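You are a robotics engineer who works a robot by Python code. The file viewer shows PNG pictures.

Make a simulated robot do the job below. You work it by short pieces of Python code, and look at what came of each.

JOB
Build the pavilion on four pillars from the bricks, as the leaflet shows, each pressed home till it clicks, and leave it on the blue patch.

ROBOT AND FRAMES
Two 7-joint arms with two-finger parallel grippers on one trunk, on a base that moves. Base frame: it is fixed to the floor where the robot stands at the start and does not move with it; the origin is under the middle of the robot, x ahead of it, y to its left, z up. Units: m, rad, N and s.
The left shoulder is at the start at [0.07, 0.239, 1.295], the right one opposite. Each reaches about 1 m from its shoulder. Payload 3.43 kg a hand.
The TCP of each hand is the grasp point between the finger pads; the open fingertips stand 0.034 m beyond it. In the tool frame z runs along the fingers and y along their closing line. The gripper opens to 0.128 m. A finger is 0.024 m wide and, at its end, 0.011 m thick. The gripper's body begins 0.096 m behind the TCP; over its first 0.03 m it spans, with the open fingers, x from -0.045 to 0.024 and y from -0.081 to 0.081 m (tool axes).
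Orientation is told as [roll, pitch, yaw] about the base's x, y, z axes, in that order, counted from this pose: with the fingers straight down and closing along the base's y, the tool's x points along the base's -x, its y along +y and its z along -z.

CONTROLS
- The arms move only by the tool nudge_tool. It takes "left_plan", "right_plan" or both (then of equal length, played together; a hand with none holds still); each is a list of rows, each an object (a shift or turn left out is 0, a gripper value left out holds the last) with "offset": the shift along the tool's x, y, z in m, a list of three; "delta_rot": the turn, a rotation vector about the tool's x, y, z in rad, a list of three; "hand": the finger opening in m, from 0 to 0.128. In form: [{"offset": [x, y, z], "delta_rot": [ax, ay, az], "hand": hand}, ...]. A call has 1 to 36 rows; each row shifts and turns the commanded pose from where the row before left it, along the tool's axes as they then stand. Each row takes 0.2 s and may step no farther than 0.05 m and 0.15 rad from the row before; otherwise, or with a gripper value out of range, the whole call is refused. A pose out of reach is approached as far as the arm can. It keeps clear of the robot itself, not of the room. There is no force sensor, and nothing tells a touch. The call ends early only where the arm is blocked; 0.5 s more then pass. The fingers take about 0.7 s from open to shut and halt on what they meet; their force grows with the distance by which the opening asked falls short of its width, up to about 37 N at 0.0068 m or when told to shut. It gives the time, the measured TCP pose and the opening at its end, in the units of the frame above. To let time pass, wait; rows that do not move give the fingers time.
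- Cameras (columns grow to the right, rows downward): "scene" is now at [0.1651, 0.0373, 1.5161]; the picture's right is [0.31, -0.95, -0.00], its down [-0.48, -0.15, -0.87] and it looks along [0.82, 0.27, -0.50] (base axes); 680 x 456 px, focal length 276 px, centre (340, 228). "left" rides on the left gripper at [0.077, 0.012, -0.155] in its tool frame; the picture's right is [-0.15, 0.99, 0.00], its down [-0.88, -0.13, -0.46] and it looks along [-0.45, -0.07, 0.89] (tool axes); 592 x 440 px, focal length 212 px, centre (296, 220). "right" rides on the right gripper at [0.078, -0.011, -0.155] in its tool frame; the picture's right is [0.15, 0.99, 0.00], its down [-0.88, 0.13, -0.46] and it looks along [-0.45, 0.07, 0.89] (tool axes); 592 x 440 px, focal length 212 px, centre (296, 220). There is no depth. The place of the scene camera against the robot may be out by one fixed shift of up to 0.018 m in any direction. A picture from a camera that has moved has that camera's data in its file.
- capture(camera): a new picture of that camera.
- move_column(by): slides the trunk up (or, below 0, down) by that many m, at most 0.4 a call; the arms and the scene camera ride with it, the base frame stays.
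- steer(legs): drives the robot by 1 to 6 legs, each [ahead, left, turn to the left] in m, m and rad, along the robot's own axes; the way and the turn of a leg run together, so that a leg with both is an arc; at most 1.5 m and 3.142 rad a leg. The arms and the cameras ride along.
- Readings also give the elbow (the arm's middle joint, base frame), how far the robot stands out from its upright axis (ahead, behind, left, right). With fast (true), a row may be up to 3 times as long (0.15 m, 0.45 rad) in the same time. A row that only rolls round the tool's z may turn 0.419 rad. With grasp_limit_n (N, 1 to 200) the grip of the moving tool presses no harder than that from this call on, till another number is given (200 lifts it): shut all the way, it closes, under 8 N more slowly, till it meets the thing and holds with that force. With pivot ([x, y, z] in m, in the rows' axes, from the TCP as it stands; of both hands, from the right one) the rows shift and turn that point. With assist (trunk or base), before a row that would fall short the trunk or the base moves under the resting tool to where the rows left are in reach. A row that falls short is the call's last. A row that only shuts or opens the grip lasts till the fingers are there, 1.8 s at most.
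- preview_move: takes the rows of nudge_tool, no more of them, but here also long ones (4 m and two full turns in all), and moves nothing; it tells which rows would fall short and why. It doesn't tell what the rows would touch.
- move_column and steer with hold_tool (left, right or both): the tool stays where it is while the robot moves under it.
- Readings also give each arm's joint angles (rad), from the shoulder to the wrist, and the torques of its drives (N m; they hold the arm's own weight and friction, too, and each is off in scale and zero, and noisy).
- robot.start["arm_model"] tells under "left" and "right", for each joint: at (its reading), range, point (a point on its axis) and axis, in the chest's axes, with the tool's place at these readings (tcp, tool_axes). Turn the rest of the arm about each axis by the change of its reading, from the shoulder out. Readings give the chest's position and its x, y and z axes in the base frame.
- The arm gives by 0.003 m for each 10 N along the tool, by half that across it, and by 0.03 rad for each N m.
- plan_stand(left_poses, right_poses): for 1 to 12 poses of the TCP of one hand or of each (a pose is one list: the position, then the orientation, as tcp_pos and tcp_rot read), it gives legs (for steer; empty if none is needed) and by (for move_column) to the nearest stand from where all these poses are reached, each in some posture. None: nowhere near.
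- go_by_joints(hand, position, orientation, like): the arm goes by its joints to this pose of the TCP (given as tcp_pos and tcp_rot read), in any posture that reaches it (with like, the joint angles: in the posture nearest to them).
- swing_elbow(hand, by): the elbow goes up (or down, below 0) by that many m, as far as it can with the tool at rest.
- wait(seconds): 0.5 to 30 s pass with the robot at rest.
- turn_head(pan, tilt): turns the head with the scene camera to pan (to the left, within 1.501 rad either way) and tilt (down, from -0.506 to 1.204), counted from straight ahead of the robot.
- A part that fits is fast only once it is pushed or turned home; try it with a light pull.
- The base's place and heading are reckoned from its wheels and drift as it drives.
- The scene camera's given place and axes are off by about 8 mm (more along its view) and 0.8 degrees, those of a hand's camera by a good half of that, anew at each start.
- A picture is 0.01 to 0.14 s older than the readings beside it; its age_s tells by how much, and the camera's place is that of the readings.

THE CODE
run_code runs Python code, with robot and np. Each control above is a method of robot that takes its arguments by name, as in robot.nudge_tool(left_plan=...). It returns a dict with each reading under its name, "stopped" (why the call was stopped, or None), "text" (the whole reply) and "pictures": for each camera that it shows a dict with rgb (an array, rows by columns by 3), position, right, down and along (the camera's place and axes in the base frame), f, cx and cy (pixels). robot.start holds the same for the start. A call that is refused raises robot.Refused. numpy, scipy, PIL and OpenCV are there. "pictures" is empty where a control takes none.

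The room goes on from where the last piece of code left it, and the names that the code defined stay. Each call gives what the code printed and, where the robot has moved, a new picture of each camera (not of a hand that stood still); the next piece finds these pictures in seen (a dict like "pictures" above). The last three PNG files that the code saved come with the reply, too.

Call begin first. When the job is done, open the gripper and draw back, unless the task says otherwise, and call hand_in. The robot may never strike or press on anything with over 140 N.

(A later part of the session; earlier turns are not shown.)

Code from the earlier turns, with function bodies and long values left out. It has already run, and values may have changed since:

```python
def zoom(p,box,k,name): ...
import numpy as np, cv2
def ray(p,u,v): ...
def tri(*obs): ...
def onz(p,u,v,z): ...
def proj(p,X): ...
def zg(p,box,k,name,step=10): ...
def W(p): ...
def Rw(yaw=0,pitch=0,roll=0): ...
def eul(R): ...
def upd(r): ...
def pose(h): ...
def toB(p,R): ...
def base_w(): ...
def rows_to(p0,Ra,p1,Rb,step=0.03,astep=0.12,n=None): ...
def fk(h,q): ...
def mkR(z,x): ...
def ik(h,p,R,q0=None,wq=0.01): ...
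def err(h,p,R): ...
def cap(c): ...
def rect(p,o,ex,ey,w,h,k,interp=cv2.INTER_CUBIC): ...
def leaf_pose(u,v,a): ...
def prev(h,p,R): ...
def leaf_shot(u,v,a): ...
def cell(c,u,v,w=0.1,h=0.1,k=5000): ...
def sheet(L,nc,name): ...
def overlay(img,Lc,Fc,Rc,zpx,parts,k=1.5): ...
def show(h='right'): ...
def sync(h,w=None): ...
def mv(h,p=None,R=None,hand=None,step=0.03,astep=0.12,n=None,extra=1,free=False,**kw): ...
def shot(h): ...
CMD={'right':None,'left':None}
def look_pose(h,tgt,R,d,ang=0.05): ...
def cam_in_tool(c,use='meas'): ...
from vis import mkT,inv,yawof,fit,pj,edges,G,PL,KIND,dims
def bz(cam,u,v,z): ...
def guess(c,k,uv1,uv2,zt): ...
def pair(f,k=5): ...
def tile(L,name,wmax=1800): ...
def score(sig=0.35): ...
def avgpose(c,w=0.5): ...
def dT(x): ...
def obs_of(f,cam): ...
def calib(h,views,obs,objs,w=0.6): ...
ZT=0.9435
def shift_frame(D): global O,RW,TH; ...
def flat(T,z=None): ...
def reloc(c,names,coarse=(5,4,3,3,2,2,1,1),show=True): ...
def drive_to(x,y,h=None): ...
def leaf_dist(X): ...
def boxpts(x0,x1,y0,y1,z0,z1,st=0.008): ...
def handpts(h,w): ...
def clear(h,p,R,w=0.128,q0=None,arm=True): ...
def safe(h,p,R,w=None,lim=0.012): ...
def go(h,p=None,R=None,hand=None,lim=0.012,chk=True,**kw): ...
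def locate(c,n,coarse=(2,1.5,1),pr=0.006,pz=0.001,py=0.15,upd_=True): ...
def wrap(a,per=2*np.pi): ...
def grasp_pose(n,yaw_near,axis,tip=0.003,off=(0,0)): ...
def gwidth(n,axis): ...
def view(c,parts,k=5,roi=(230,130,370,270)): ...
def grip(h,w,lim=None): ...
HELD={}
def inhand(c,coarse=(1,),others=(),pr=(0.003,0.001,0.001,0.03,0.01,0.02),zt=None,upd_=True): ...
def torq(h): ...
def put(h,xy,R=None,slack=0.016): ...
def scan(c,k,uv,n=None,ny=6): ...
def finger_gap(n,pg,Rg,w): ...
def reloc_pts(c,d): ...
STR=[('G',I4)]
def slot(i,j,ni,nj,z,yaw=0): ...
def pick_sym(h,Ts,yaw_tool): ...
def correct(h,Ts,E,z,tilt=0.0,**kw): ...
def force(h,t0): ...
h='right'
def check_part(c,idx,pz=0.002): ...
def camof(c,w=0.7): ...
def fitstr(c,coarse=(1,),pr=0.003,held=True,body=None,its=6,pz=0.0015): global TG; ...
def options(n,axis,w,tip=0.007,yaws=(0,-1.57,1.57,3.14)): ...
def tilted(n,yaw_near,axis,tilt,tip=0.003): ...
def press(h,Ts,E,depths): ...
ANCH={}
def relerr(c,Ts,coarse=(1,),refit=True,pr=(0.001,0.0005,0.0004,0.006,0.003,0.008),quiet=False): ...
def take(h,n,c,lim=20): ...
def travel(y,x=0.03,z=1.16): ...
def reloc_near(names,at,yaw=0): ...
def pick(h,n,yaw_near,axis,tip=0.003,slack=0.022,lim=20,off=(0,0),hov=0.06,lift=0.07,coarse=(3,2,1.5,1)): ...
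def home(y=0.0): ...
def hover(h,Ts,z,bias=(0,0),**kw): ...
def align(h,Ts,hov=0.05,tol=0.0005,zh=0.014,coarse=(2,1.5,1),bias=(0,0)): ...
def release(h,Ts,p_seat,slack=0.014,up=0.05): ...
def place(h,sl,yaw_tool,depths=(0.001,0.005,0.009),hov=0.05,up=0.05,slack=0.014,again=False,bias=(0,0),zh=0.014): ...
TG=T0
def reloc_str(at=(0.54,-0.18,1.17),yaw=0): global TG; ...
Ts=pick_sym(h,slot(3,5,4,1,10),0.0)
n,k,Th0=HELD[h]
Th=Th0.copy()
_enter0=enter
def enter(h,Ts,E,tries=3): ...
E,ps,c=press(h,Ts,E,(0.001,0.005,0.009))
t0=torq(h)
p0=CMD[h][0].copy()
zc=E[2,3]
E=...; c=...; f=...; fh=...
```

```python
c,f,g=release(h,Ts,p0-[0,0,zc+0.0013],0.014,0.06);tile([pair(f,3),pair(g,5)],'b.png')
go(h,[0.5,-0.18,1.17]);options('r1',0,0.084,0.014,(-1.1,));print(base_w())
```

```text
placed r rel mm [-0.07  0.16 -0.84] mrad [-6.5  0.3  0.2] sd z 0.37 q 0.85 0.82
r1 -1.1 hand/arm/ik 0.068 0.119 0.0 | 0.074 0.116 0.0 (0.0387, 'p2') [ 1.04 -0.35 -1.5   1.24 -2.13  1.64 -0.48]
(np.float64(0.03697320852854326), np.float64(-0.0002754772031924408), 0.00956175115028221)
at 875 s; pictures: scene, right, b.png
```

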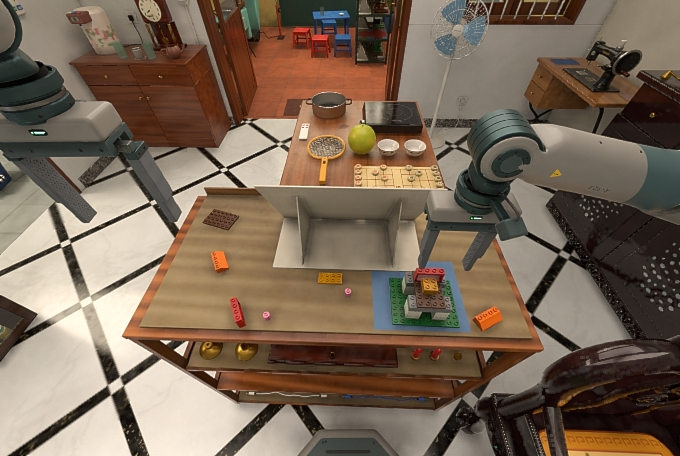

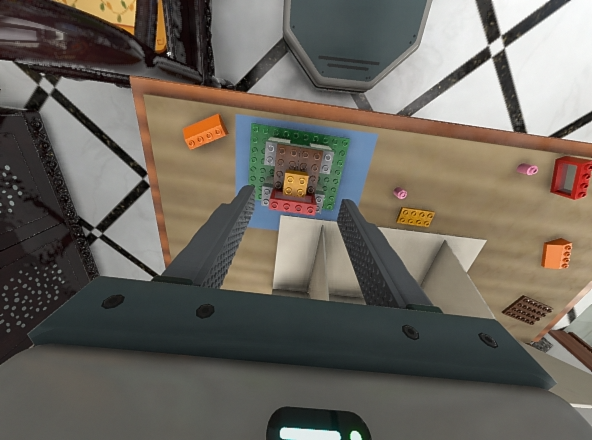

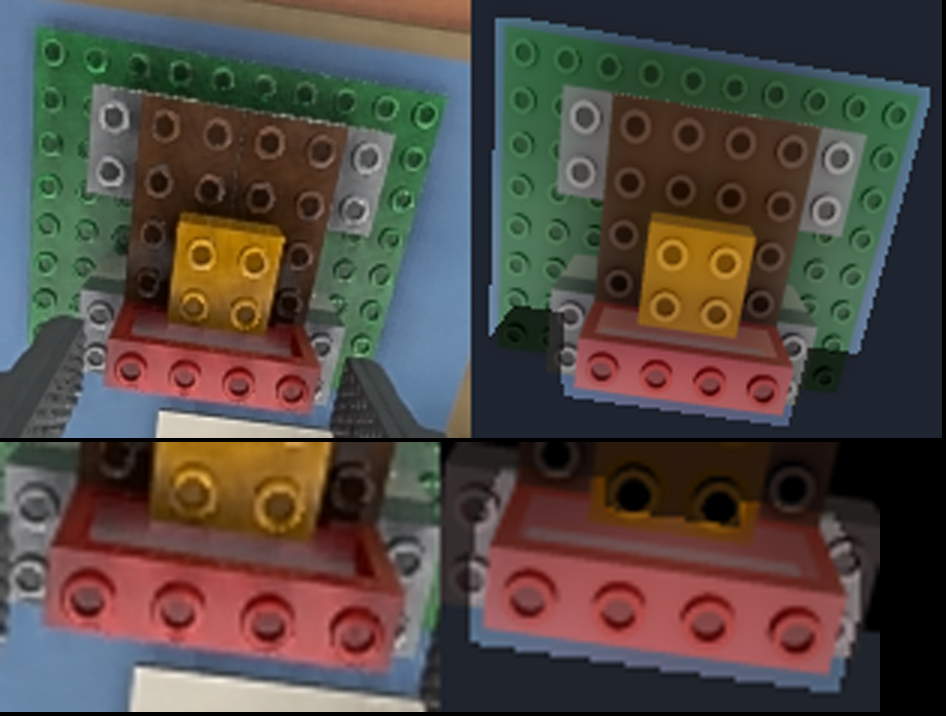

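```python
STR[-1]=(STR[-1][0],STR[-1][1]@mkT([0,0,-0.0005]))
travel(0.35,z=1.17);c=reloc_near(['r1','p2','Y','o1'],[0.55,0.22,1.12])
go(h,[0.48,0.26,1.08],Rw(-1.1));pick(h,'r1',-1.1,0,tip=0.014,lim=200,slack=0.02,lift=0.08)
c=shot(h)
for i in range(2): f=inhand(c,coarse=(),pr=(0.003,0.001,0.003,0.004,0.003,0.01))
```

```text
None [0.0265 0.3483 0.0066]
reloc [1.8391 1.2519 1.4264] 0.003745528937747095 0.86
r1 at [0.4757 0.276  0.9431] yaw 0.452 moved [ 0.5 -0.2 -1.7] q 0.84
r1 at [0.4757 0.2762 0.9434] yaw 0.453 moved [-0.   0.2  0.4] q 0.84
r1 at [0.4759 0.2757 0.9438] yaw 0.452 moved [ 0.2 -0.5  0.4] q 0.84
width 0.0626
in hand [-0.56  0.41 47.38] zaxis [1.  2.8] yaw 2.7 q 0.81 w 0.0626
in hand [-0.48  0.4  47.15] zaxis [1.8 2.5] yaw 2.5 q 0.81 w 0.0626
in hand [-0.47  0.41 47.1 ] zaxis [2.2 2.2] yaw 2.5 q 0.81 w 0.0626
at 890 s; pictures: scene, right, left, a.png
```

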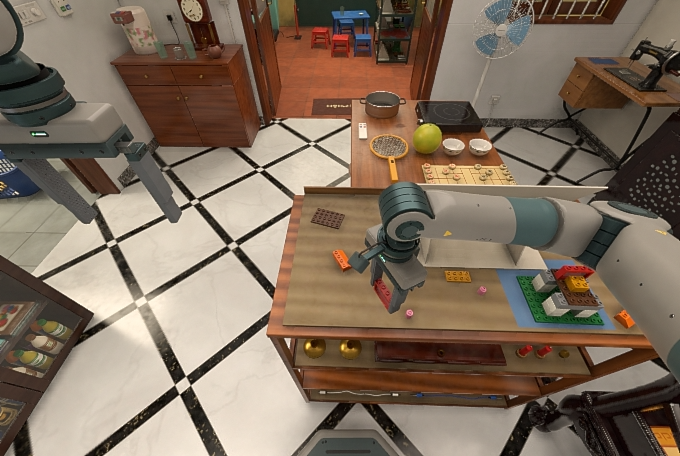

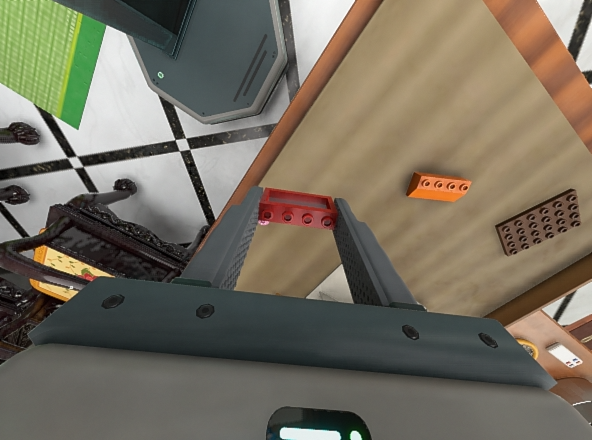

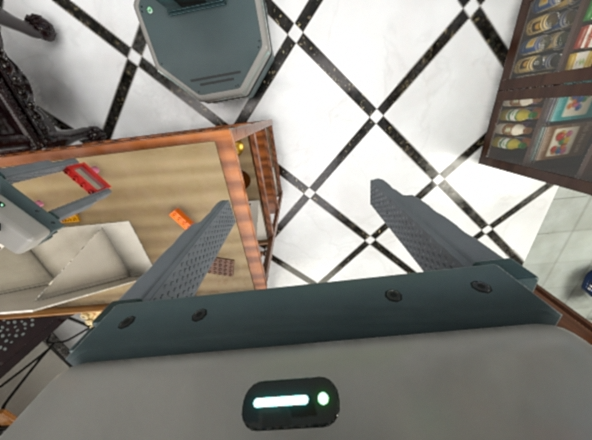

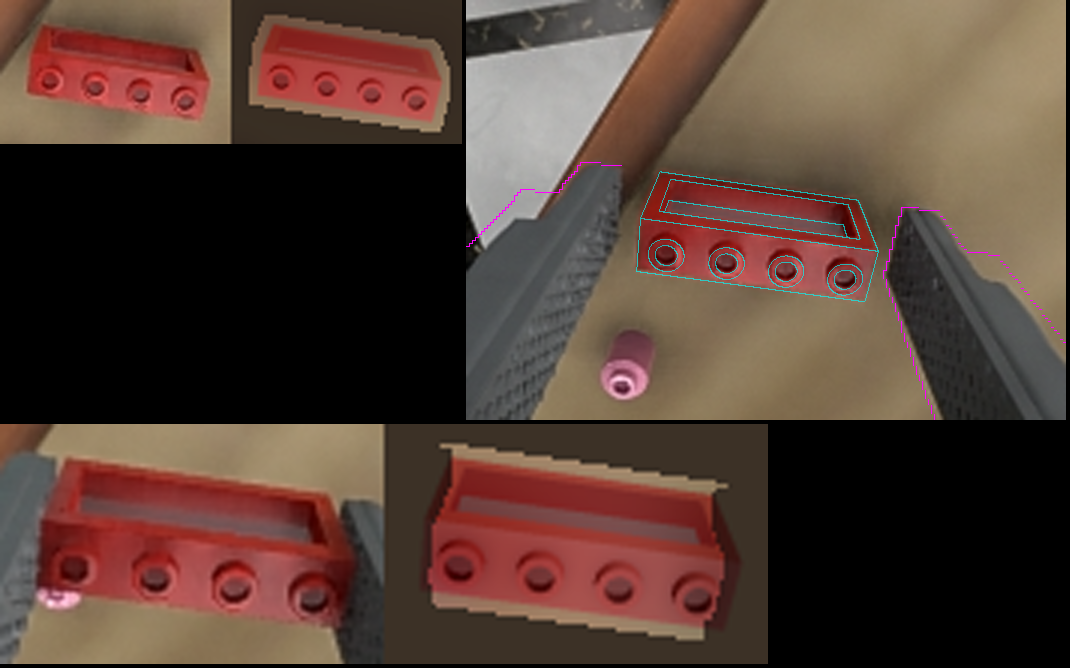

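```python
n,k,Th=HELD[h];Th[2,3]-=0.0004;Th[0,3]+=0.00016
home();Ts=pick_sym(h,slot(3,2,4,1,10),0.0)
E,f,c=align(h,Ts,0.06,tol=0.0006,zh=0.021,bias=(0,-0.0028));tile([pair(f,4)],'a.png')
```

```text
None [ 0.0266 -0.0017  0.0008]
reloc str [-3.4 -2.8  0. ] -0.0046 q 0.83
in hand [-0.46  0.34 47.03] zaxis [0.3 1.8] yaw -0.2 q 0.88 w 0.0626
  rel mm [ 0.4   1.96 26.26] mrad [-4.4  2.4  1.5] | plate [ 0.5123 -0.1824  0.9435] -1.6211 q 0.85
in hand [-0.29  0.35 46.88] zaxis [-2.6  1.6] yaw -0.2 q 0.88 w 0.0626
  rel mm [-0.61  2.82 20.78] mrad [-0.5  1.8  1.6] | plate [ 0.5127 -0.1822  0.9443] -1.6215 q 0.84
  rel mm [0.51 3.7  5.06] mrad [-0.5  2.6  1.3] | plate [ 0.513  -0.1818  0.9446] -1.6214 q 0.82
  rel mm [0.01 0.13 5.3 ] mrad [-1.3  2.3  1.5] | plate [ 0.5118 -0.1822  0.9441] -1.6218 q 0.83
at 901 s; pictures: scene, right, left, a.png
```

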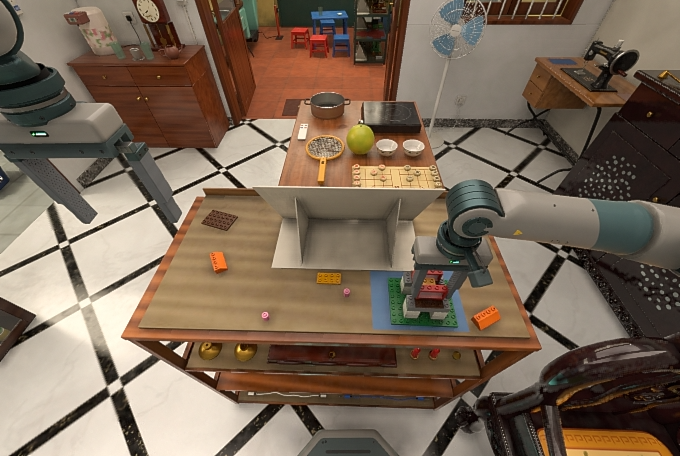

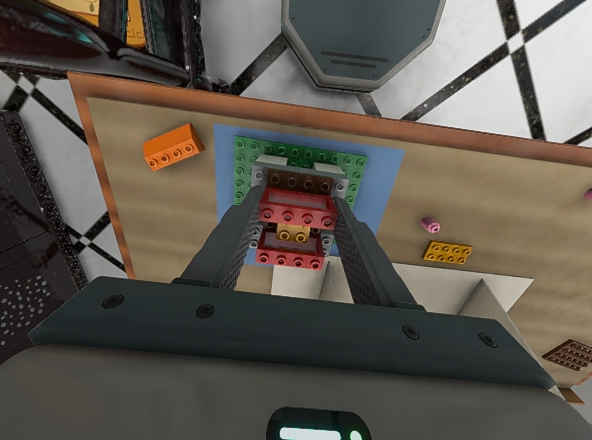

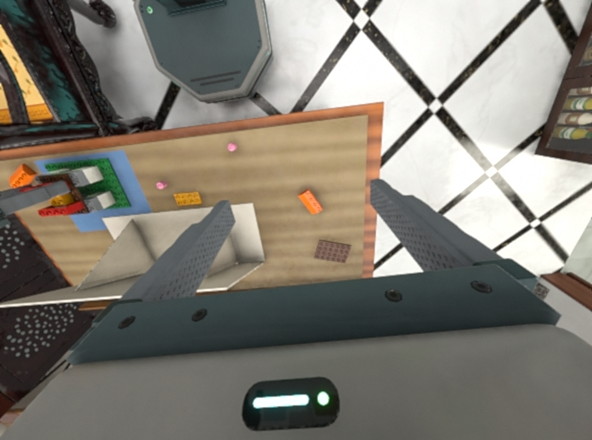

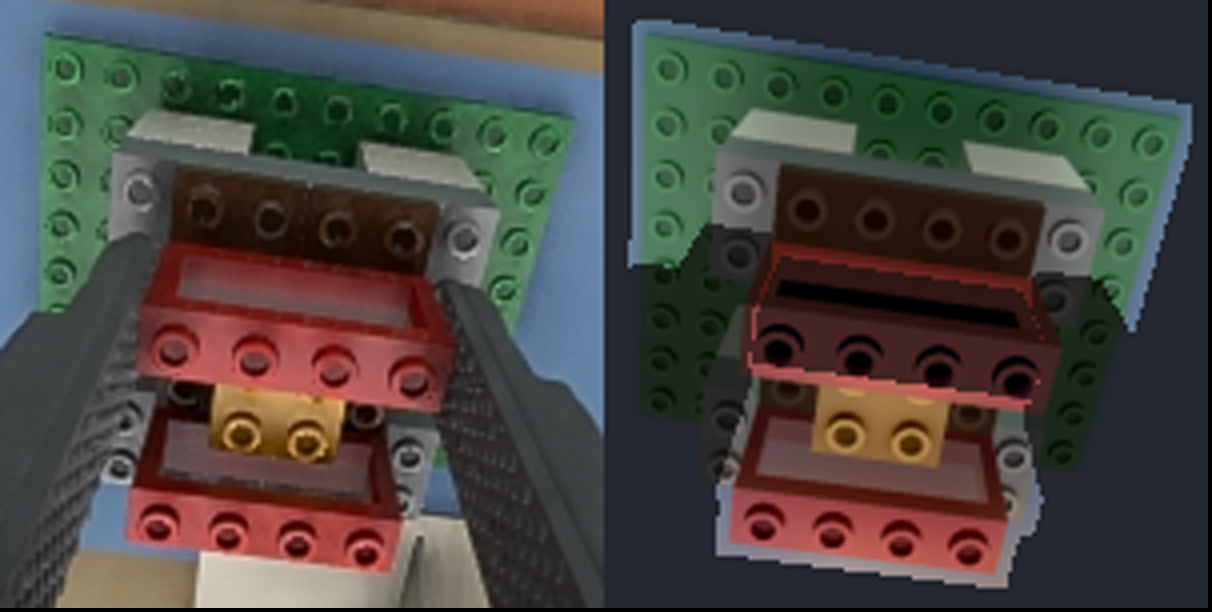

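```python
E,ps,c=press(h,Ts,E,(0.001,0.005,0.010));LAST=(Ts,ps)
if E[2,3]<0.0006:
    c,f,g=release(h,Ts,ps,0.014,0.06);tile([pair(f,3),pair(g,5)],'b.png')
```

```text
rel mm [ 0.1  -0.01  2.91] mrad [-1.1  0.7  0.8] | plate [ 0.512  -0.182   0.9436] -1.6210 q 0.82
cmd z -1.0 err [-1.2 -0.   3.4] F [1.2 0.3 7.8]
in hand [-0.44  0.42 47.32] zaxis [-4.1  0.5] yaw -0.1 q 0.90 w 0.0626
  rel mm [ 0.21 -0.15  2.06] mrad [-3.8 -0.8 -0.1] | plate [ 0.5118 -0.1821  0.9438] -1.6211 q 0.83
cmd z -5.0 err [-1.   0.1  5.8] F [ 0.8 -0.3 10.4]
in hand [-0.54  0.42 47.43] zaxis [-2.8  0.7] yaw -1.5 q 0.90 w 0.0626
  rel mm [ 0.21 -0.29 -0.94] mrad [-4.3 -0.5  0.9] | plate [ 0.5119 -0.1819  0.9451] -1.6207 q 0.81
cmd z -10.0 err [-1.   0.2 10.7] F [-2.5 -3.  21.7]
in hand [-0.5   0.41 47.4 ] zaxis [-3.4  0.7] yaw -1.6 q 0.89 w 0.0626
  rel mm [ 0.21 -0.26 -0.94] mrad [-3.5 -0.7  1.2] | plate [ 0.5119 -0.1819  0.945 ] -1.6210 q 0.81
  placed r rel mm [ 0.17 -0.25 -1.4 ] mrad [ 7.2 -1.6  0.6] sd z 0.34 q 0.90 0.82
at 910 s; pictures: scene, right, b.png
```

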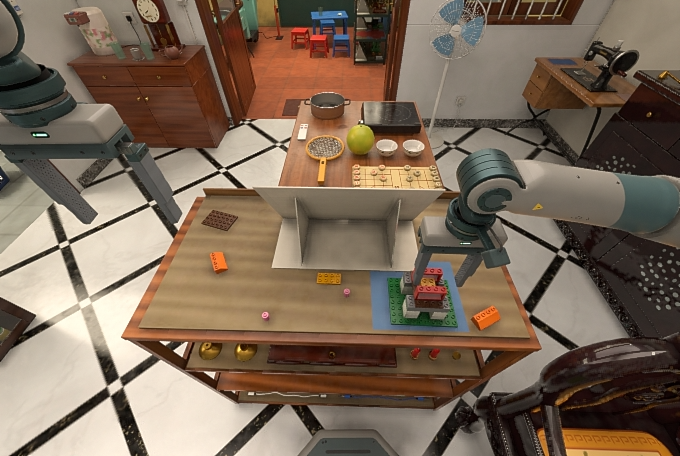

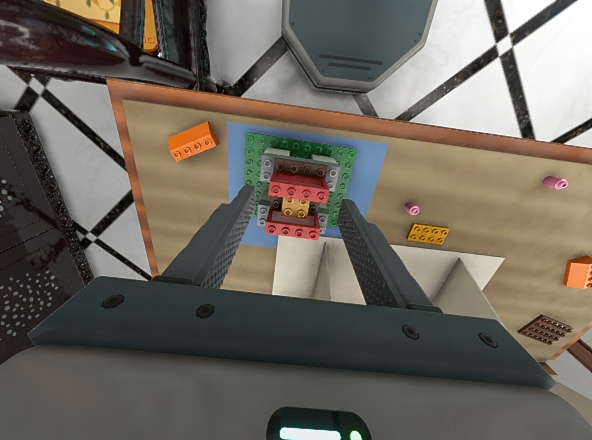

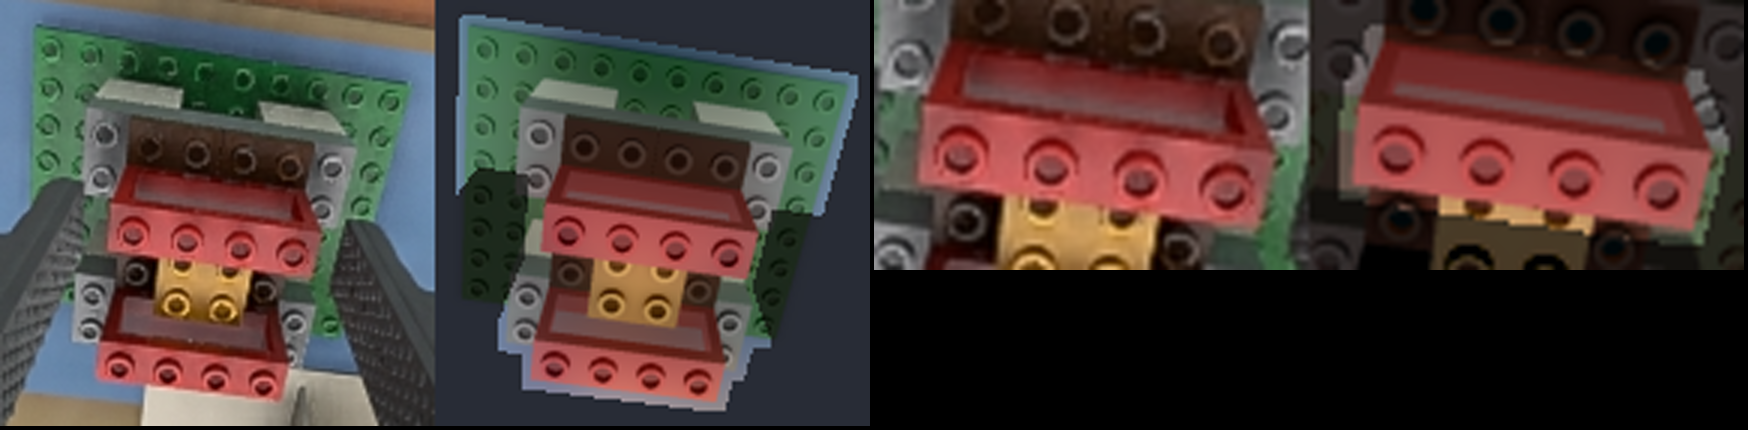

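```python
STR[-1]=(STR[-1][0],STR[-1][1]@mkT([0,0,-0.0008]));STR[-2]=(STR[-2][0],STR[-2][1]@mkT([0,0,-0.0003]))
travel(0.78,z=1.17);drive_to(0.06,0.78);c=reloc_near(['B','o1'],[0.72,0.40,1.11])
options('B',0,0.118,0.001,(-0.3,))
pick(h,'B',-0.3,0,tip=0.0012,lim=200,lift=0.09)
c=shot(h);f=inhand(c,coarse=(),pr=(0.003,0.001,0.002,0.006,0.003,0.01))
```

```text
None [ 0.0314  0.7758 -0.0045]
None [ 0.0589  0.7797 -0.0025]
reloc [-1.1867 -0.3153  0.8926] -0.013112118707488815 0.94
B -0.32 hand/arm/ik 0.116 0.102 0.0 | 0.121 0.112 0.0 (0.0988, 'o1') [ 1.18  0.59 -1.35  0.97 -1.84  1.38 -2.44]
B at [0.7957 0.4155 0.9436] yaw 1.247 moved [-1.2 -0.4 -0.4] q 0.89
B at [0.7971 0.4154 0.9448] yaw 1.247 moved [ 1.4 -0.   1.2] q 0.87
B at [0.7965 0.4158 0.9442] yaw 1.246 moved [-0.6  0.3 -0.6] q 0.88
width 0.0946
in hand [-0.56  0.32 34.43] zaxis [ 4. -3.] yaw -2.7 q 0.83 w 0.0946
in hand [-0.57  0.32 34.45] zaxis [ 4.7 -3. ] yaw -2.6 q 0.83 w 0.0946
at 927 s; pictures: scene, right, left, a.png
```

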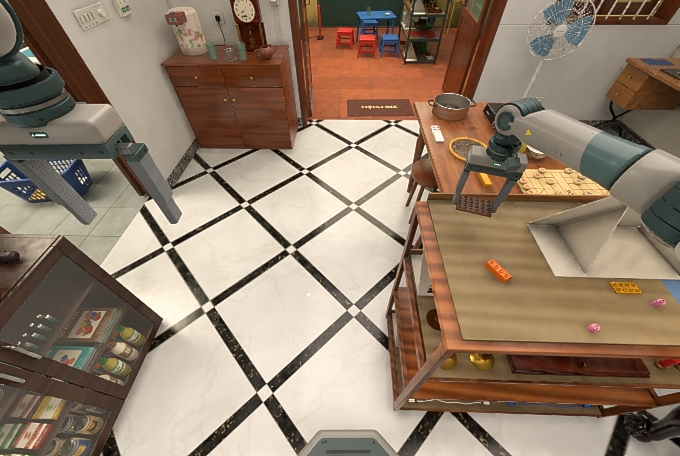

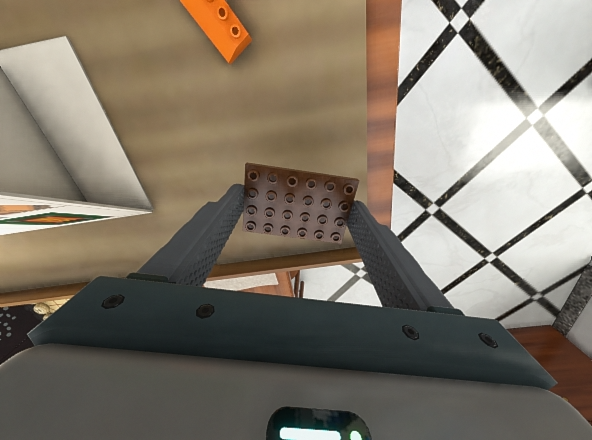

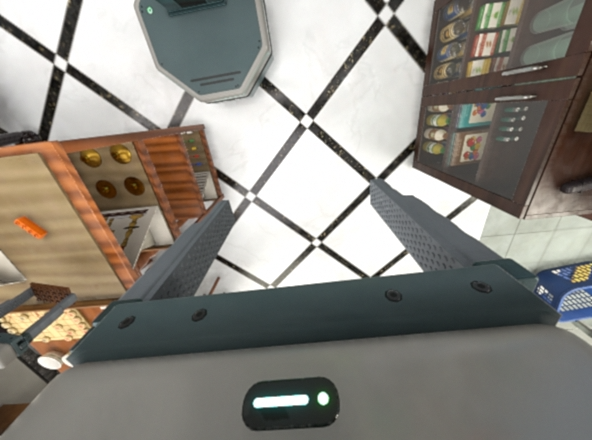

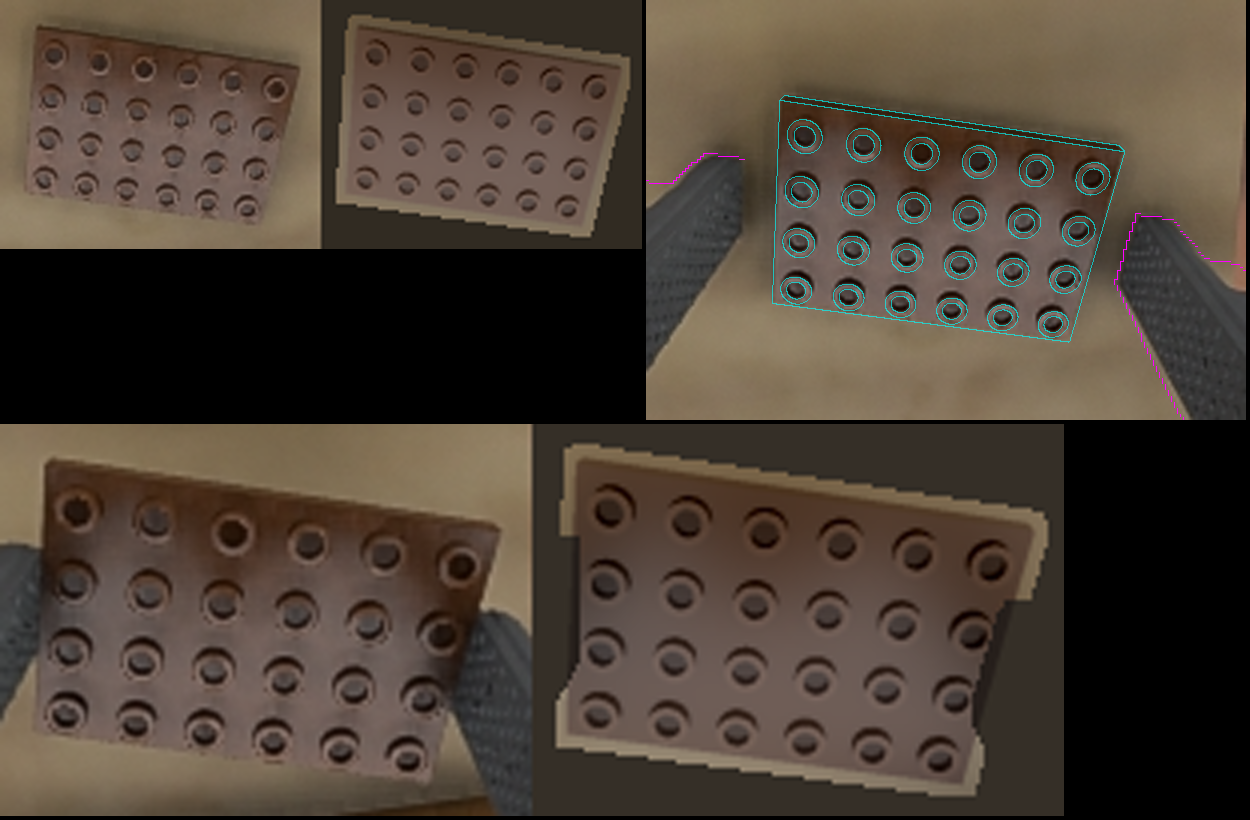

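```python
def home(y=0.0,at=(0.555,-0.18,1.17)):
    bx,by,bh=base_w();p=CMD[h][0];go(h,[bx+0.45,by-0.2,1.18],Rw(0))
    if bx>0.05: drive_to(0.03,by)
    drive_to(0.03,y,0.0 if abs(bh)>0.02 else None);reloc_str(at)
go(h,[0.68,0.45,1.12]);home()
Ts=pick_sym(h,slot(2,2,6,4,16)@mkT([0,0,-0.0006]),0.0)
E,f,c=align(h,Ts,0.04,tol=0.0005);tile([pair(f,4)],'a.png')
```

```text
None [0.0337 0.7697 0.0096]
None [ 0.0227 -0.0022  0.0006]
reloc str [ -2.  -11.2   0. ] 0.0029 q 0.78
in hand [-0.48  0.32 34.23] zaxis [ 5.6 -2.6] yaw -1.7 q 0.85 w 0.0946
  rel mm [ 1.49  1.5  19.85] mrad [-1.8 -1.3 -4.3] | plate [ 0.5127 -0.1829  0.9441] -1.6194 q 0.85
in hand [-0.52  0.33 34.29] zaxis [ 5.9 -2.5] yaw -1.7 q 0.85 w 0.0946
  rel mm [-0.39 -1.04  9.28] mrad [-1.5 -2.6 -4. ] | plate [ 0.5127 -0.1826  0.9436] -1.6181 q 0.84
  rel mm [-0.24 -0.39  5.35] mrad [-0.9 -0.7  4.6] | plate [ 0.5122 -0.1817  0.9436] -1.6199 q 0.84
at 943 s; pictures: scene, right, left, a.png
```

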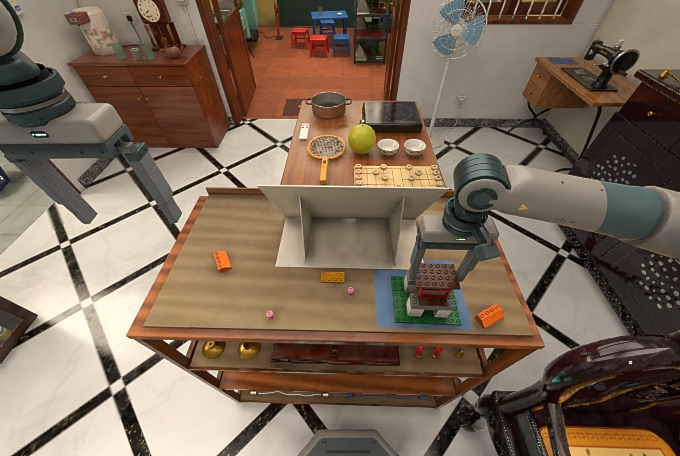

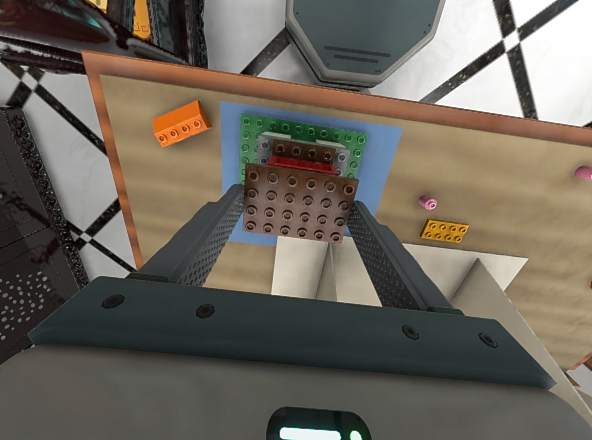

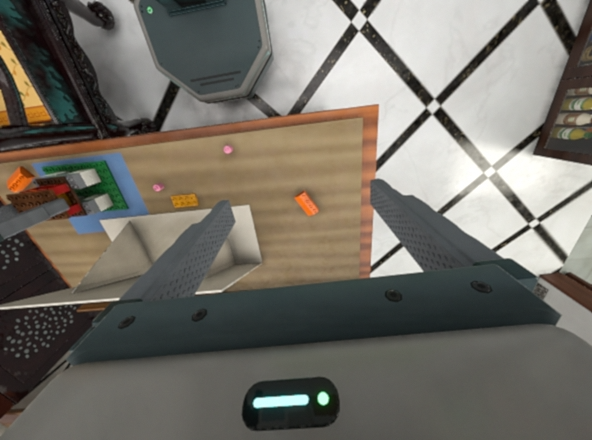

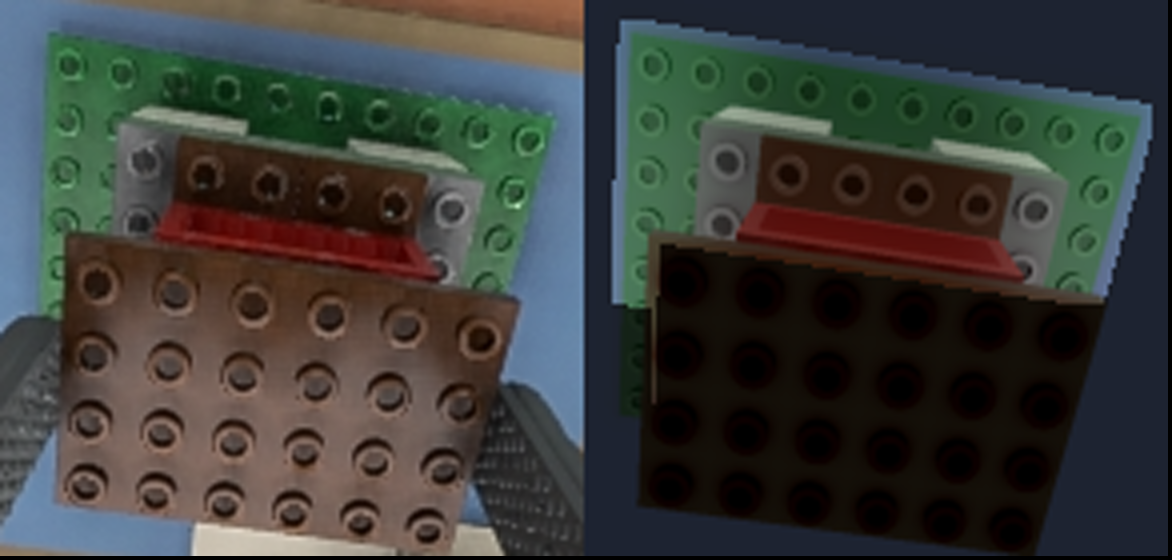

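```python
E,ps,c=press(h,Ts,E,(0.001,0.005,0.009,0.014));LAST=(Ts,ps)
if E[2,3]<0.0009:
    c,f,g=release(h,Ts,ps,0.014,0.05);tile([pair(f,3),pair(g,4)],'b.png')
```

```text
rel mm [-0.36 -0.62  4.72] mrad [-5.2  1.8  3.2] | plate [ 0.5123 -0.1815  0.9439] -1.6186 q 0.84
  rel mm [ 0.09 -0.77  4.85] mrad [-0.5 -1.8  4.7] | plate [ 0.5136 -0.1817  0.9434] -1.6181 q 0.84
  rel mm [-0.58  0.13  5.2 ] mrad [-0.3 -2.8  4.8] | plate [ 0.5116 -0.1829  0.9443] -1.6182 q 0.85
  rel mm [-0.03  0.09  4.39] mrad [-0.9 -1.5  3.5] | plate [ 0.5127 -0.184   0.944 ] -1.6209 q 0.84
  rel mm [ 0.14 -0.01  3.69] mrad [-3.8 -0.8  0.3] | plate [ 0.513  -0.182   0.9449] -1.6197 q 0.84
cmd z -1.0 err [0.9 0.3 6.7] F [ 0.5 -1.6 10.1]
in hand [-0.51  0.32 34.24] zaxis [ 5.8 -2.5] yaw -1.7 q 0.85 w 0.0946
  rel mm [0.11 0.06 3.59] mrad [-5.2  0.   0.2] | plate [ 0.5128 -0.1818  0.9448] -1.6197 q 0.85
cmd z -5.0 err [ 0.4 -0.1 10.1] F [-0.8 -2.8 16.4]
in hand [-0.5   0.32 34.23] zaxis [ 5.9 -2.5] yaw -1.7 q 0.84 w 0.0946
  rel mm [0.11 0.02 2.98] mrad [-5.1 -0.1 -0.1] | plate [ 0.5123 -0.1826  0.9448] -1.6193 q 0.84
cmd z -9.0 err [ 1.1 -0.8  9.1] F [-0.8 -3.  19.2]
in hand [-0.51  0.31 34.25] zaxis [ 6.2 -2.3] yaw -1.6 q 0.85 w 0.0946
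  rel mm [0.09 0.04 0.42] mrad [-7.9  1.  -0.6] | plate [ 0.5134 -0.1833  0.9423] -1.6170 q 0.83
cmd z -14.0 err [ 1.1 -0.7 14.1] F [-2.1 -4.  29.8]
in hand [-0.53  0.31 34.28] zaxis [ 5.4 -3.1] yaw -1.9 q 0.85 w 0.0946
  rel mm [ 0.09 -0.07  0.37] mrad [-5.9  0.  -0. ] | plate [ 0.5134 -0.1833  0.9423] -1.6173 q 0.84
  placed B rel mm [ 0.   -0.02  0.02] mrad [-3.3  0.1 -0.2] sd z 0.14 q 0.87 0.85
at 956 s; pictures: scene, right, b.png
```

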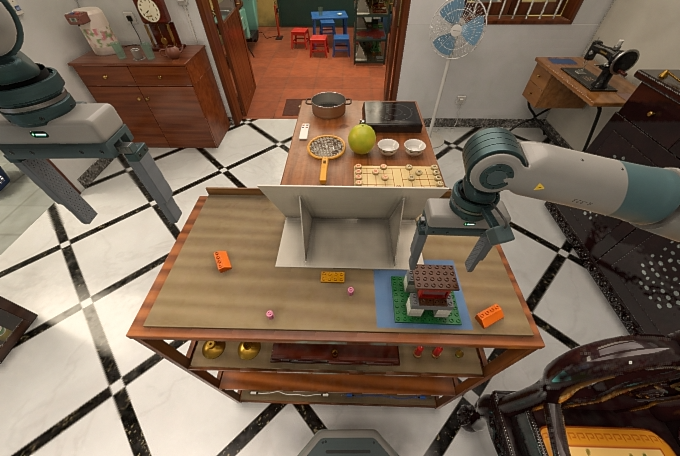

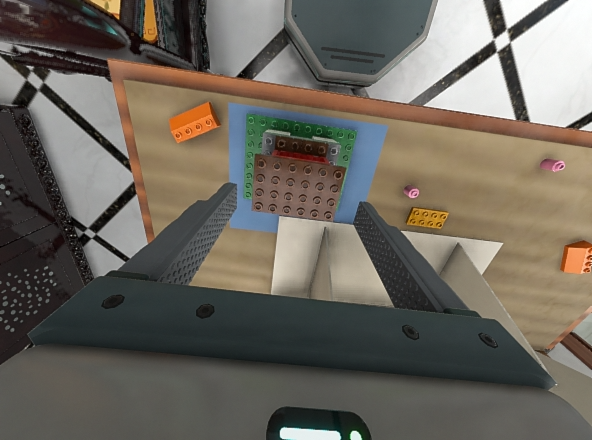

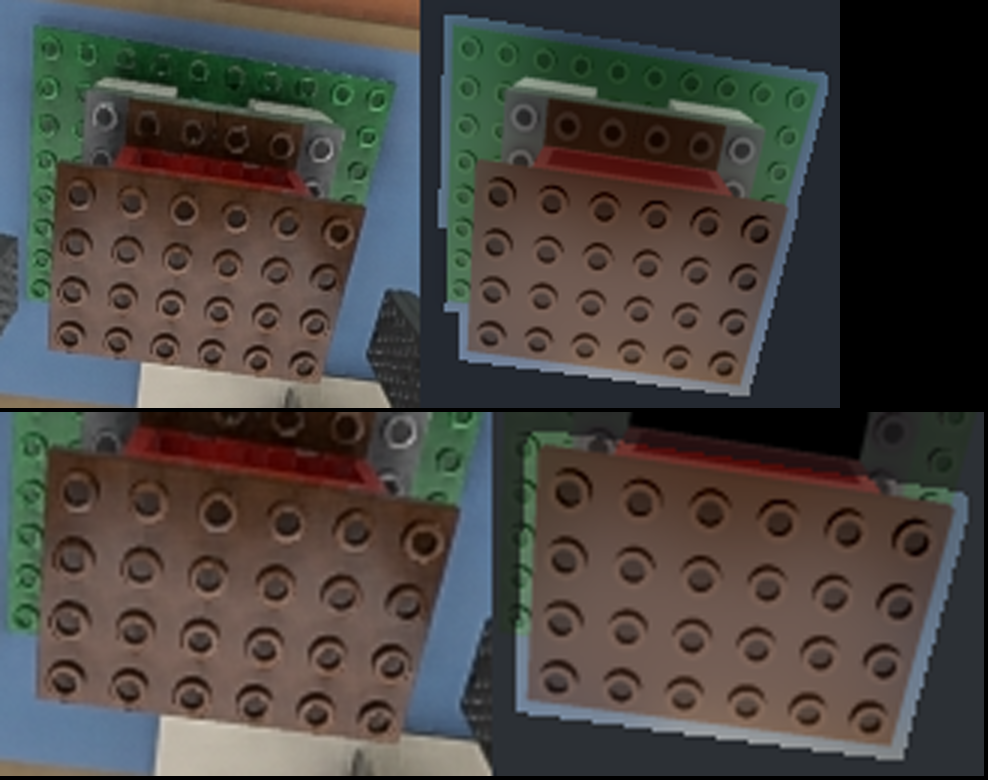

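```python
def str_dist(p,R,w,skip=()):
    X=handpts(h,w)@R.T+p;best=(9,None)
    for i,(k,T) in enumerate(STR):
        if k in skip: continue
        M=TG@T;a,b,hh=dims(k);Y=(X-M[:3,3])@M[:3,:3];d=np.linalg.norm(np.maximum(np.abs(Y-[0,0,(hh+.004)/2])-[a,b,(hh+.004)/2],0),axis=1).min()
        if d<best[0]: best=(round(float(d),4),k)
    return best
go(h,[0.5,-0.2,1.17]);go(h,[0.48,-0.335,1.17],Rw(0.45))
pg,Rg=grasp_pose('o2',0.45,0,0.002);print(str_dist(pg,Rg,0.084),str_dist(pg+[0,0,.05],Rg,0.084),clear(h,pg,Rg,0.084))
T=TG@slot(3,2,2,4,17);print(clear(h,T[:3,3]+[0,0,0.036],Rw(-1.62),0.08)[:3],clear(h,T[:3,3]+[0,0,0.02+0.036],Rw(-1.62),0.08)[:3])
pick(h,'o2',0.45,0,tip=0.002,lim=200,slack=0.02,lift=0.17)
c=shot(h);f=inhand(c,coarse=(),pr=(0.003,0.001,0.002,0.006,0.003,0.01))
```

```text
(0.0177, 'B') (0.0456, 'G') (np.float64(0.141), np.float64(0.158), np.float64(0.0), array([ 0.9565,  1.107 , -1.437 ,  2.1293, -2.0276,  1.3659, -2.5372]))
(np.float64(0.036), np.float64(0.127), np.float64(0.0)) (np.float64(0.041), np.float64(0.142), np.float64(0.0))
o2 at [ 0.4643 -0.3304  0.9423] yaw -1.130 moved [-1.3  0.9 -1.7] q 0.94
o2 at [ 0.4641 -0.3316  0.9429] yaw -1.125 moved [-0.2 -1.2  0.7] q 0.94
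o2 at [ 0.4638 -0.3315  0.943 ] yaw -1.124 moved [-0.3  0.1  0.1] q 0.94
width 0.0628
in hand [ 0.1   0.34 35.67] zaxis [2.8 0.6] yaw -2.6 q 0.93 w 0.0628
in hand [ 0.21  0.32 35.42] zaxis [3.8 0.2] yaw -3.4 q 0.93 w 0.0628
at 967 s; pictures: scene, right, a.png
```

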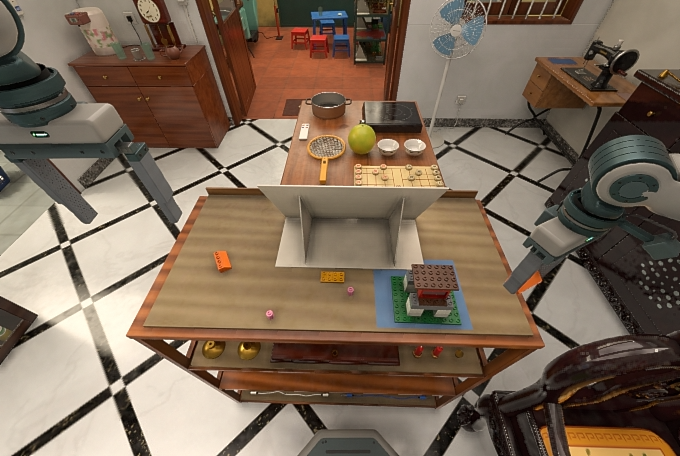

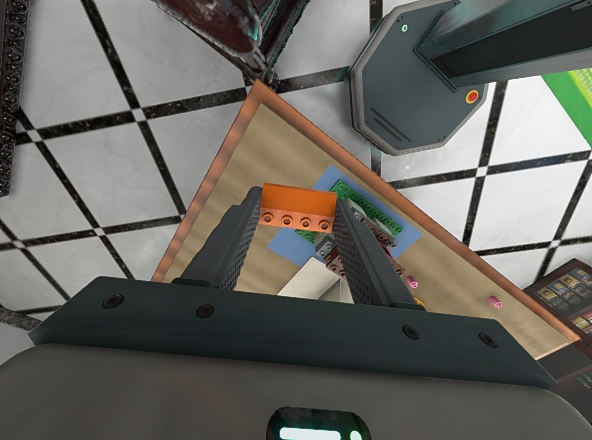

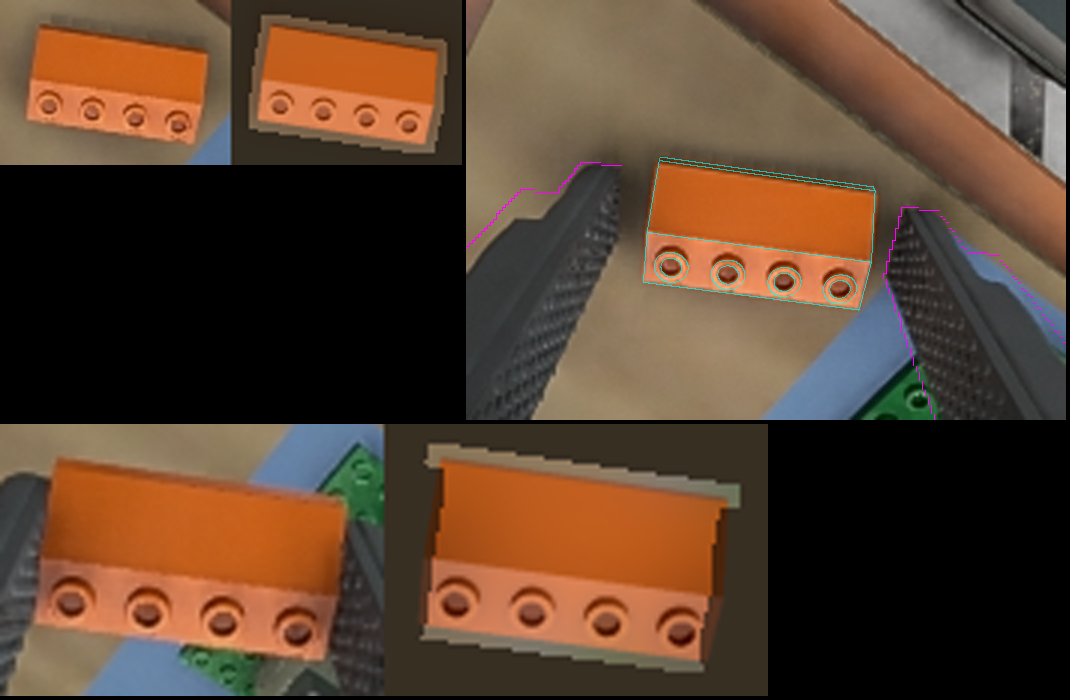

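```python
go(h,[0.49,-0.30,1.16],Rw(-0.6));go(h,[0.50,-0.18,1.16],Rw(-1.62))
sl=slot(3,2,2,4,17,-np.pi/2)@mkT([0,0,-0.0006]);Ts=pick_sym(h,sl,-1.62);print(eul((TG@Ts@inv(HELD[h][2]))[:3,:3]))
E,f,c=align(h,Ts,0.04,tol=0.0005)
E,ps,c=press(h,Ts,E,(0.001,0.005,0.009,0.014));LAST=(Ts,ps)
if E[2,3]<0.0009:
    c,f,g=release(h,Ts,ps,0.014,0.055);tile([pair(f,3),pair(g,4)],'b.png')
```

```text
[ 0.0002  0.0038 -1.6211]
in hand [ 0.39  0.46 35.53] zaxis [-2.  -0.2] yaw -2.6 q 0.93 w 0.0628
  rel mm [ 0.42  0.09 19.63] mrad [-3.3  2.7  2.5] | plate [ 0.5123 -0.1815  0.9445] -1.6183 q 0.83
in hand [ 0.37  0.46 35.54] zaxis [-1.3  0.3] yaw -2.0 q 0.93 w 0.0628
  rel mm [ 0.2  -0.1   8.95] mrad [-1.5  0.9 -7.3] | plate [ 0.5126 -0.1821  0.9438] -1.6166 q 0.84
  rel mm [-0.36 -0.16  4.93] mrad [-2.2  0.3 -6.8] | plate [ 0.5127 -0.1833  0.9443] -1.6162 q 0.85
  rel mm [-0.37 -0.63  4.02] mrad [ 0.  -0.4 -6.8] | plate [ 0.5127 -0.1821  0.9449] -1.6186 q 0.84
  rel mm [-0.02 -0.01  5.57] mrad [-1.1 -0.5  1.2] | plate [ 0.5133 -0.1823  0.944 ] -1.6149 q 0.85
  rel mm [-0.08 -0.03  3.3 ] mrad [-1.5  0.8  1.3] | plate [ 0.5111 -0.1813  0.9442] -1.6147 q 0.84
cmd z -1.0 err [-1.4  1.6  5.2] F [-1.2 -0.3 10.3]
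in hand [ 0.25  0.49 35.8 ] zaxis [-3.5 -0.3] yaw -2.1 q 0.92 w 0.0628
  rel mm [-0.16  0.09  2.86] mrad [-4.5  2.   0.7] | plate [ 0.5114 -0.1811  0.944 ] -1.6179 q 0.84
cmd z -5.0 err [0.1 0.  9. ] F [-2.4 -1.  17.4]
in hand [ 0.2   0.51 35.91] zaxis [-5.8 -0.6] yaw -2.4 q 0.92 w 0.0628
  rel mm [-0.2   0.24  2.2 ] mrad [-7.2  3.8  1.3] | plate [ 0.5126 -0.1826  0.9444] -1.6183 q 0.84
cmd z -9.0 err [ 0.1 -0.3  9.4] F [-2.6 -1.5 20.7]
in hand [-0.51  0.59 36.83] zaxis [ 5.8 -0.1] yaw -1.1 q 0.91 w 0.0628
  rel mm [-0.27  0.88 -1.44] mrad [5.5 2.5 0.1] | plate [ 0.5127 -0.1828  0.9435] -1.6184 q 0.84
cmd z -14.0 err [ 0.1 -0.2 14.3] F [-4.5 -2.8 30.6]
in hand [-0.82  0.63 37.23] zaxis [12.1 -0.8] yaw -0.6 q 0.92 w 0.0628
  rel mm [-0.34  1.17 -1.86] mrad [12.2  2.4 -0.9] | plate [ 0.5128 -0.183   0.9434] -1.6179 q 0.85
Traceback (most recent call last):
  File "code87", line 5, in <module>
    E,ps,c=press(h,Ts,E,(0.001,0.005,0.009,0.014));LAST=(Ts,ps)
           ~~~~~^^^^^^^^^^^^^^^^^^^^^^^^^^^^^^^^^^
  File "code58", line 19, in press
    mv(h,p0,step=0.003);tile([pair(f,3),pair(fh,4)],'a.png');raise RuntimeError('not entering')
                                                             ^^^^^^^^^^^^^^^^^^^^^^^^^^^^^^^^^^
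RuntimeError: not entering
at 984 s; pictures: scene, right, a.png
```

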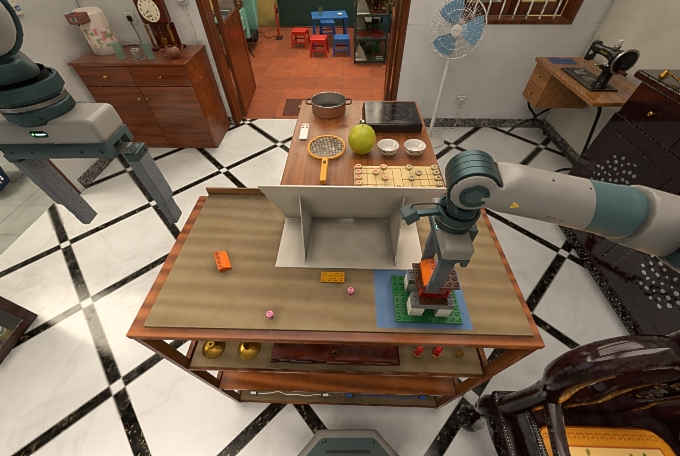

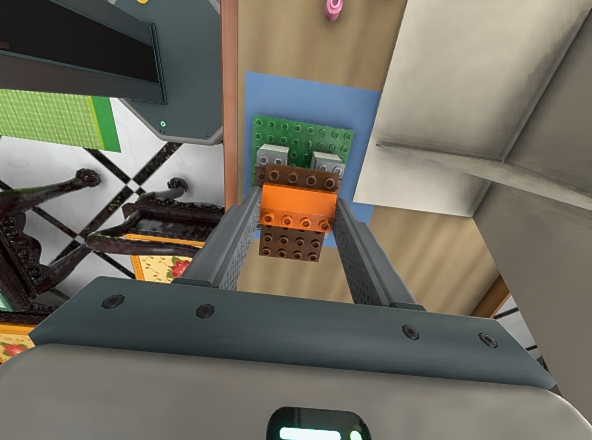

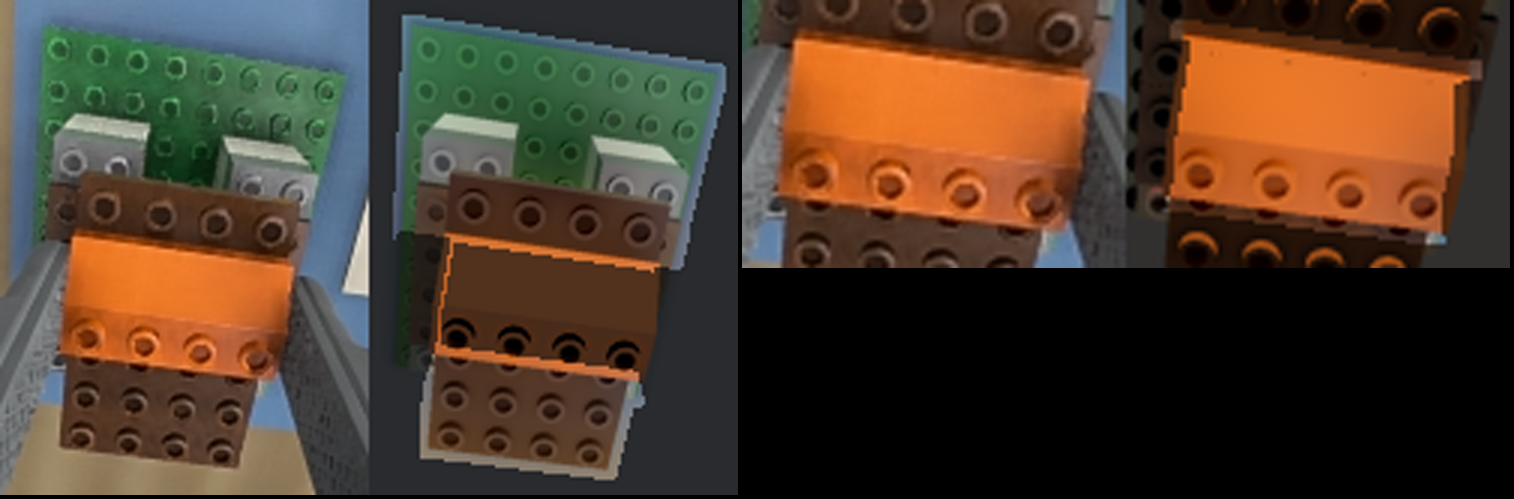

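```python
n,k,_=HELD[h];HELD[h]=(n,k,ANCH[h][1].copy());c=shot(h)
cam=camof(c);f=fit(c['rgb'],cam,STR,TG,others=[(k,cam['tool']@HELD[h][2])],zt=ZT,prior=[.003,.003,.01,.02,.02,.03],coarse=(2,1.5,1),sig=.22,its=6)
print(f['T'],f['q']);E=inv(f['T']@Ts)@cam['tool']@HELD[h][2];print(E[:3,3]*1000,err(h,*CMD[h]))
```

```text
[[-0.0463  0.9989  0.0018  0.513 ]
 [-0.9989 -0.0463 -0.0017 -0.1822]
 [-0.0017 -0.0019  1.      0.9488]
 [ 0.      0.      0.      1.    ]] 0.8299269799559562
[-0.0054  0.1532 -0.0429] (array([0.7072, 0.449 , 0.0911]), array([-1.5086,  0.1194, -2.8655]))
at 984 s; pictures: none, as the robot has not moved
```

```python
zup=f['T'][2,3]-0.9442;p0=CMD[h][0].copy();mv(h,p0+[0.005,0,0],step=0.002);TG=mkT([0.005,0,0])@flat(f['T'],ZT)
ps=p0+[0.005,0,-zup-0.0008];mv(h,ps-[0,0,0.004],step=0.0015,extra=2);print(err(h,*CMD[h]))
c,f,g=release(h,Ts,ps,0.014,0.055);tile([pair(f,3),pair(g,4)],'b.png');print(TG)
```

```text
(array([0.691, 1.322, 4.262]), array([-1.5557, -0.8795, -2.8682]))
  placed o rel mm [ 0.08 -0.15  0.32] mrad [-1.2 -7.6 -4. ] sd z 0.28 q 0.92 0.86
[[-0.0473  0.9989  0.      0.5178]
 [-0.9989 -0.0473 -0.     -0.1822]
 [-0.      0.      1.      0.9435]
 [ 0.      0.      0.      1.    ]]
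at 991 s; pictures: scene, right, b.png
```

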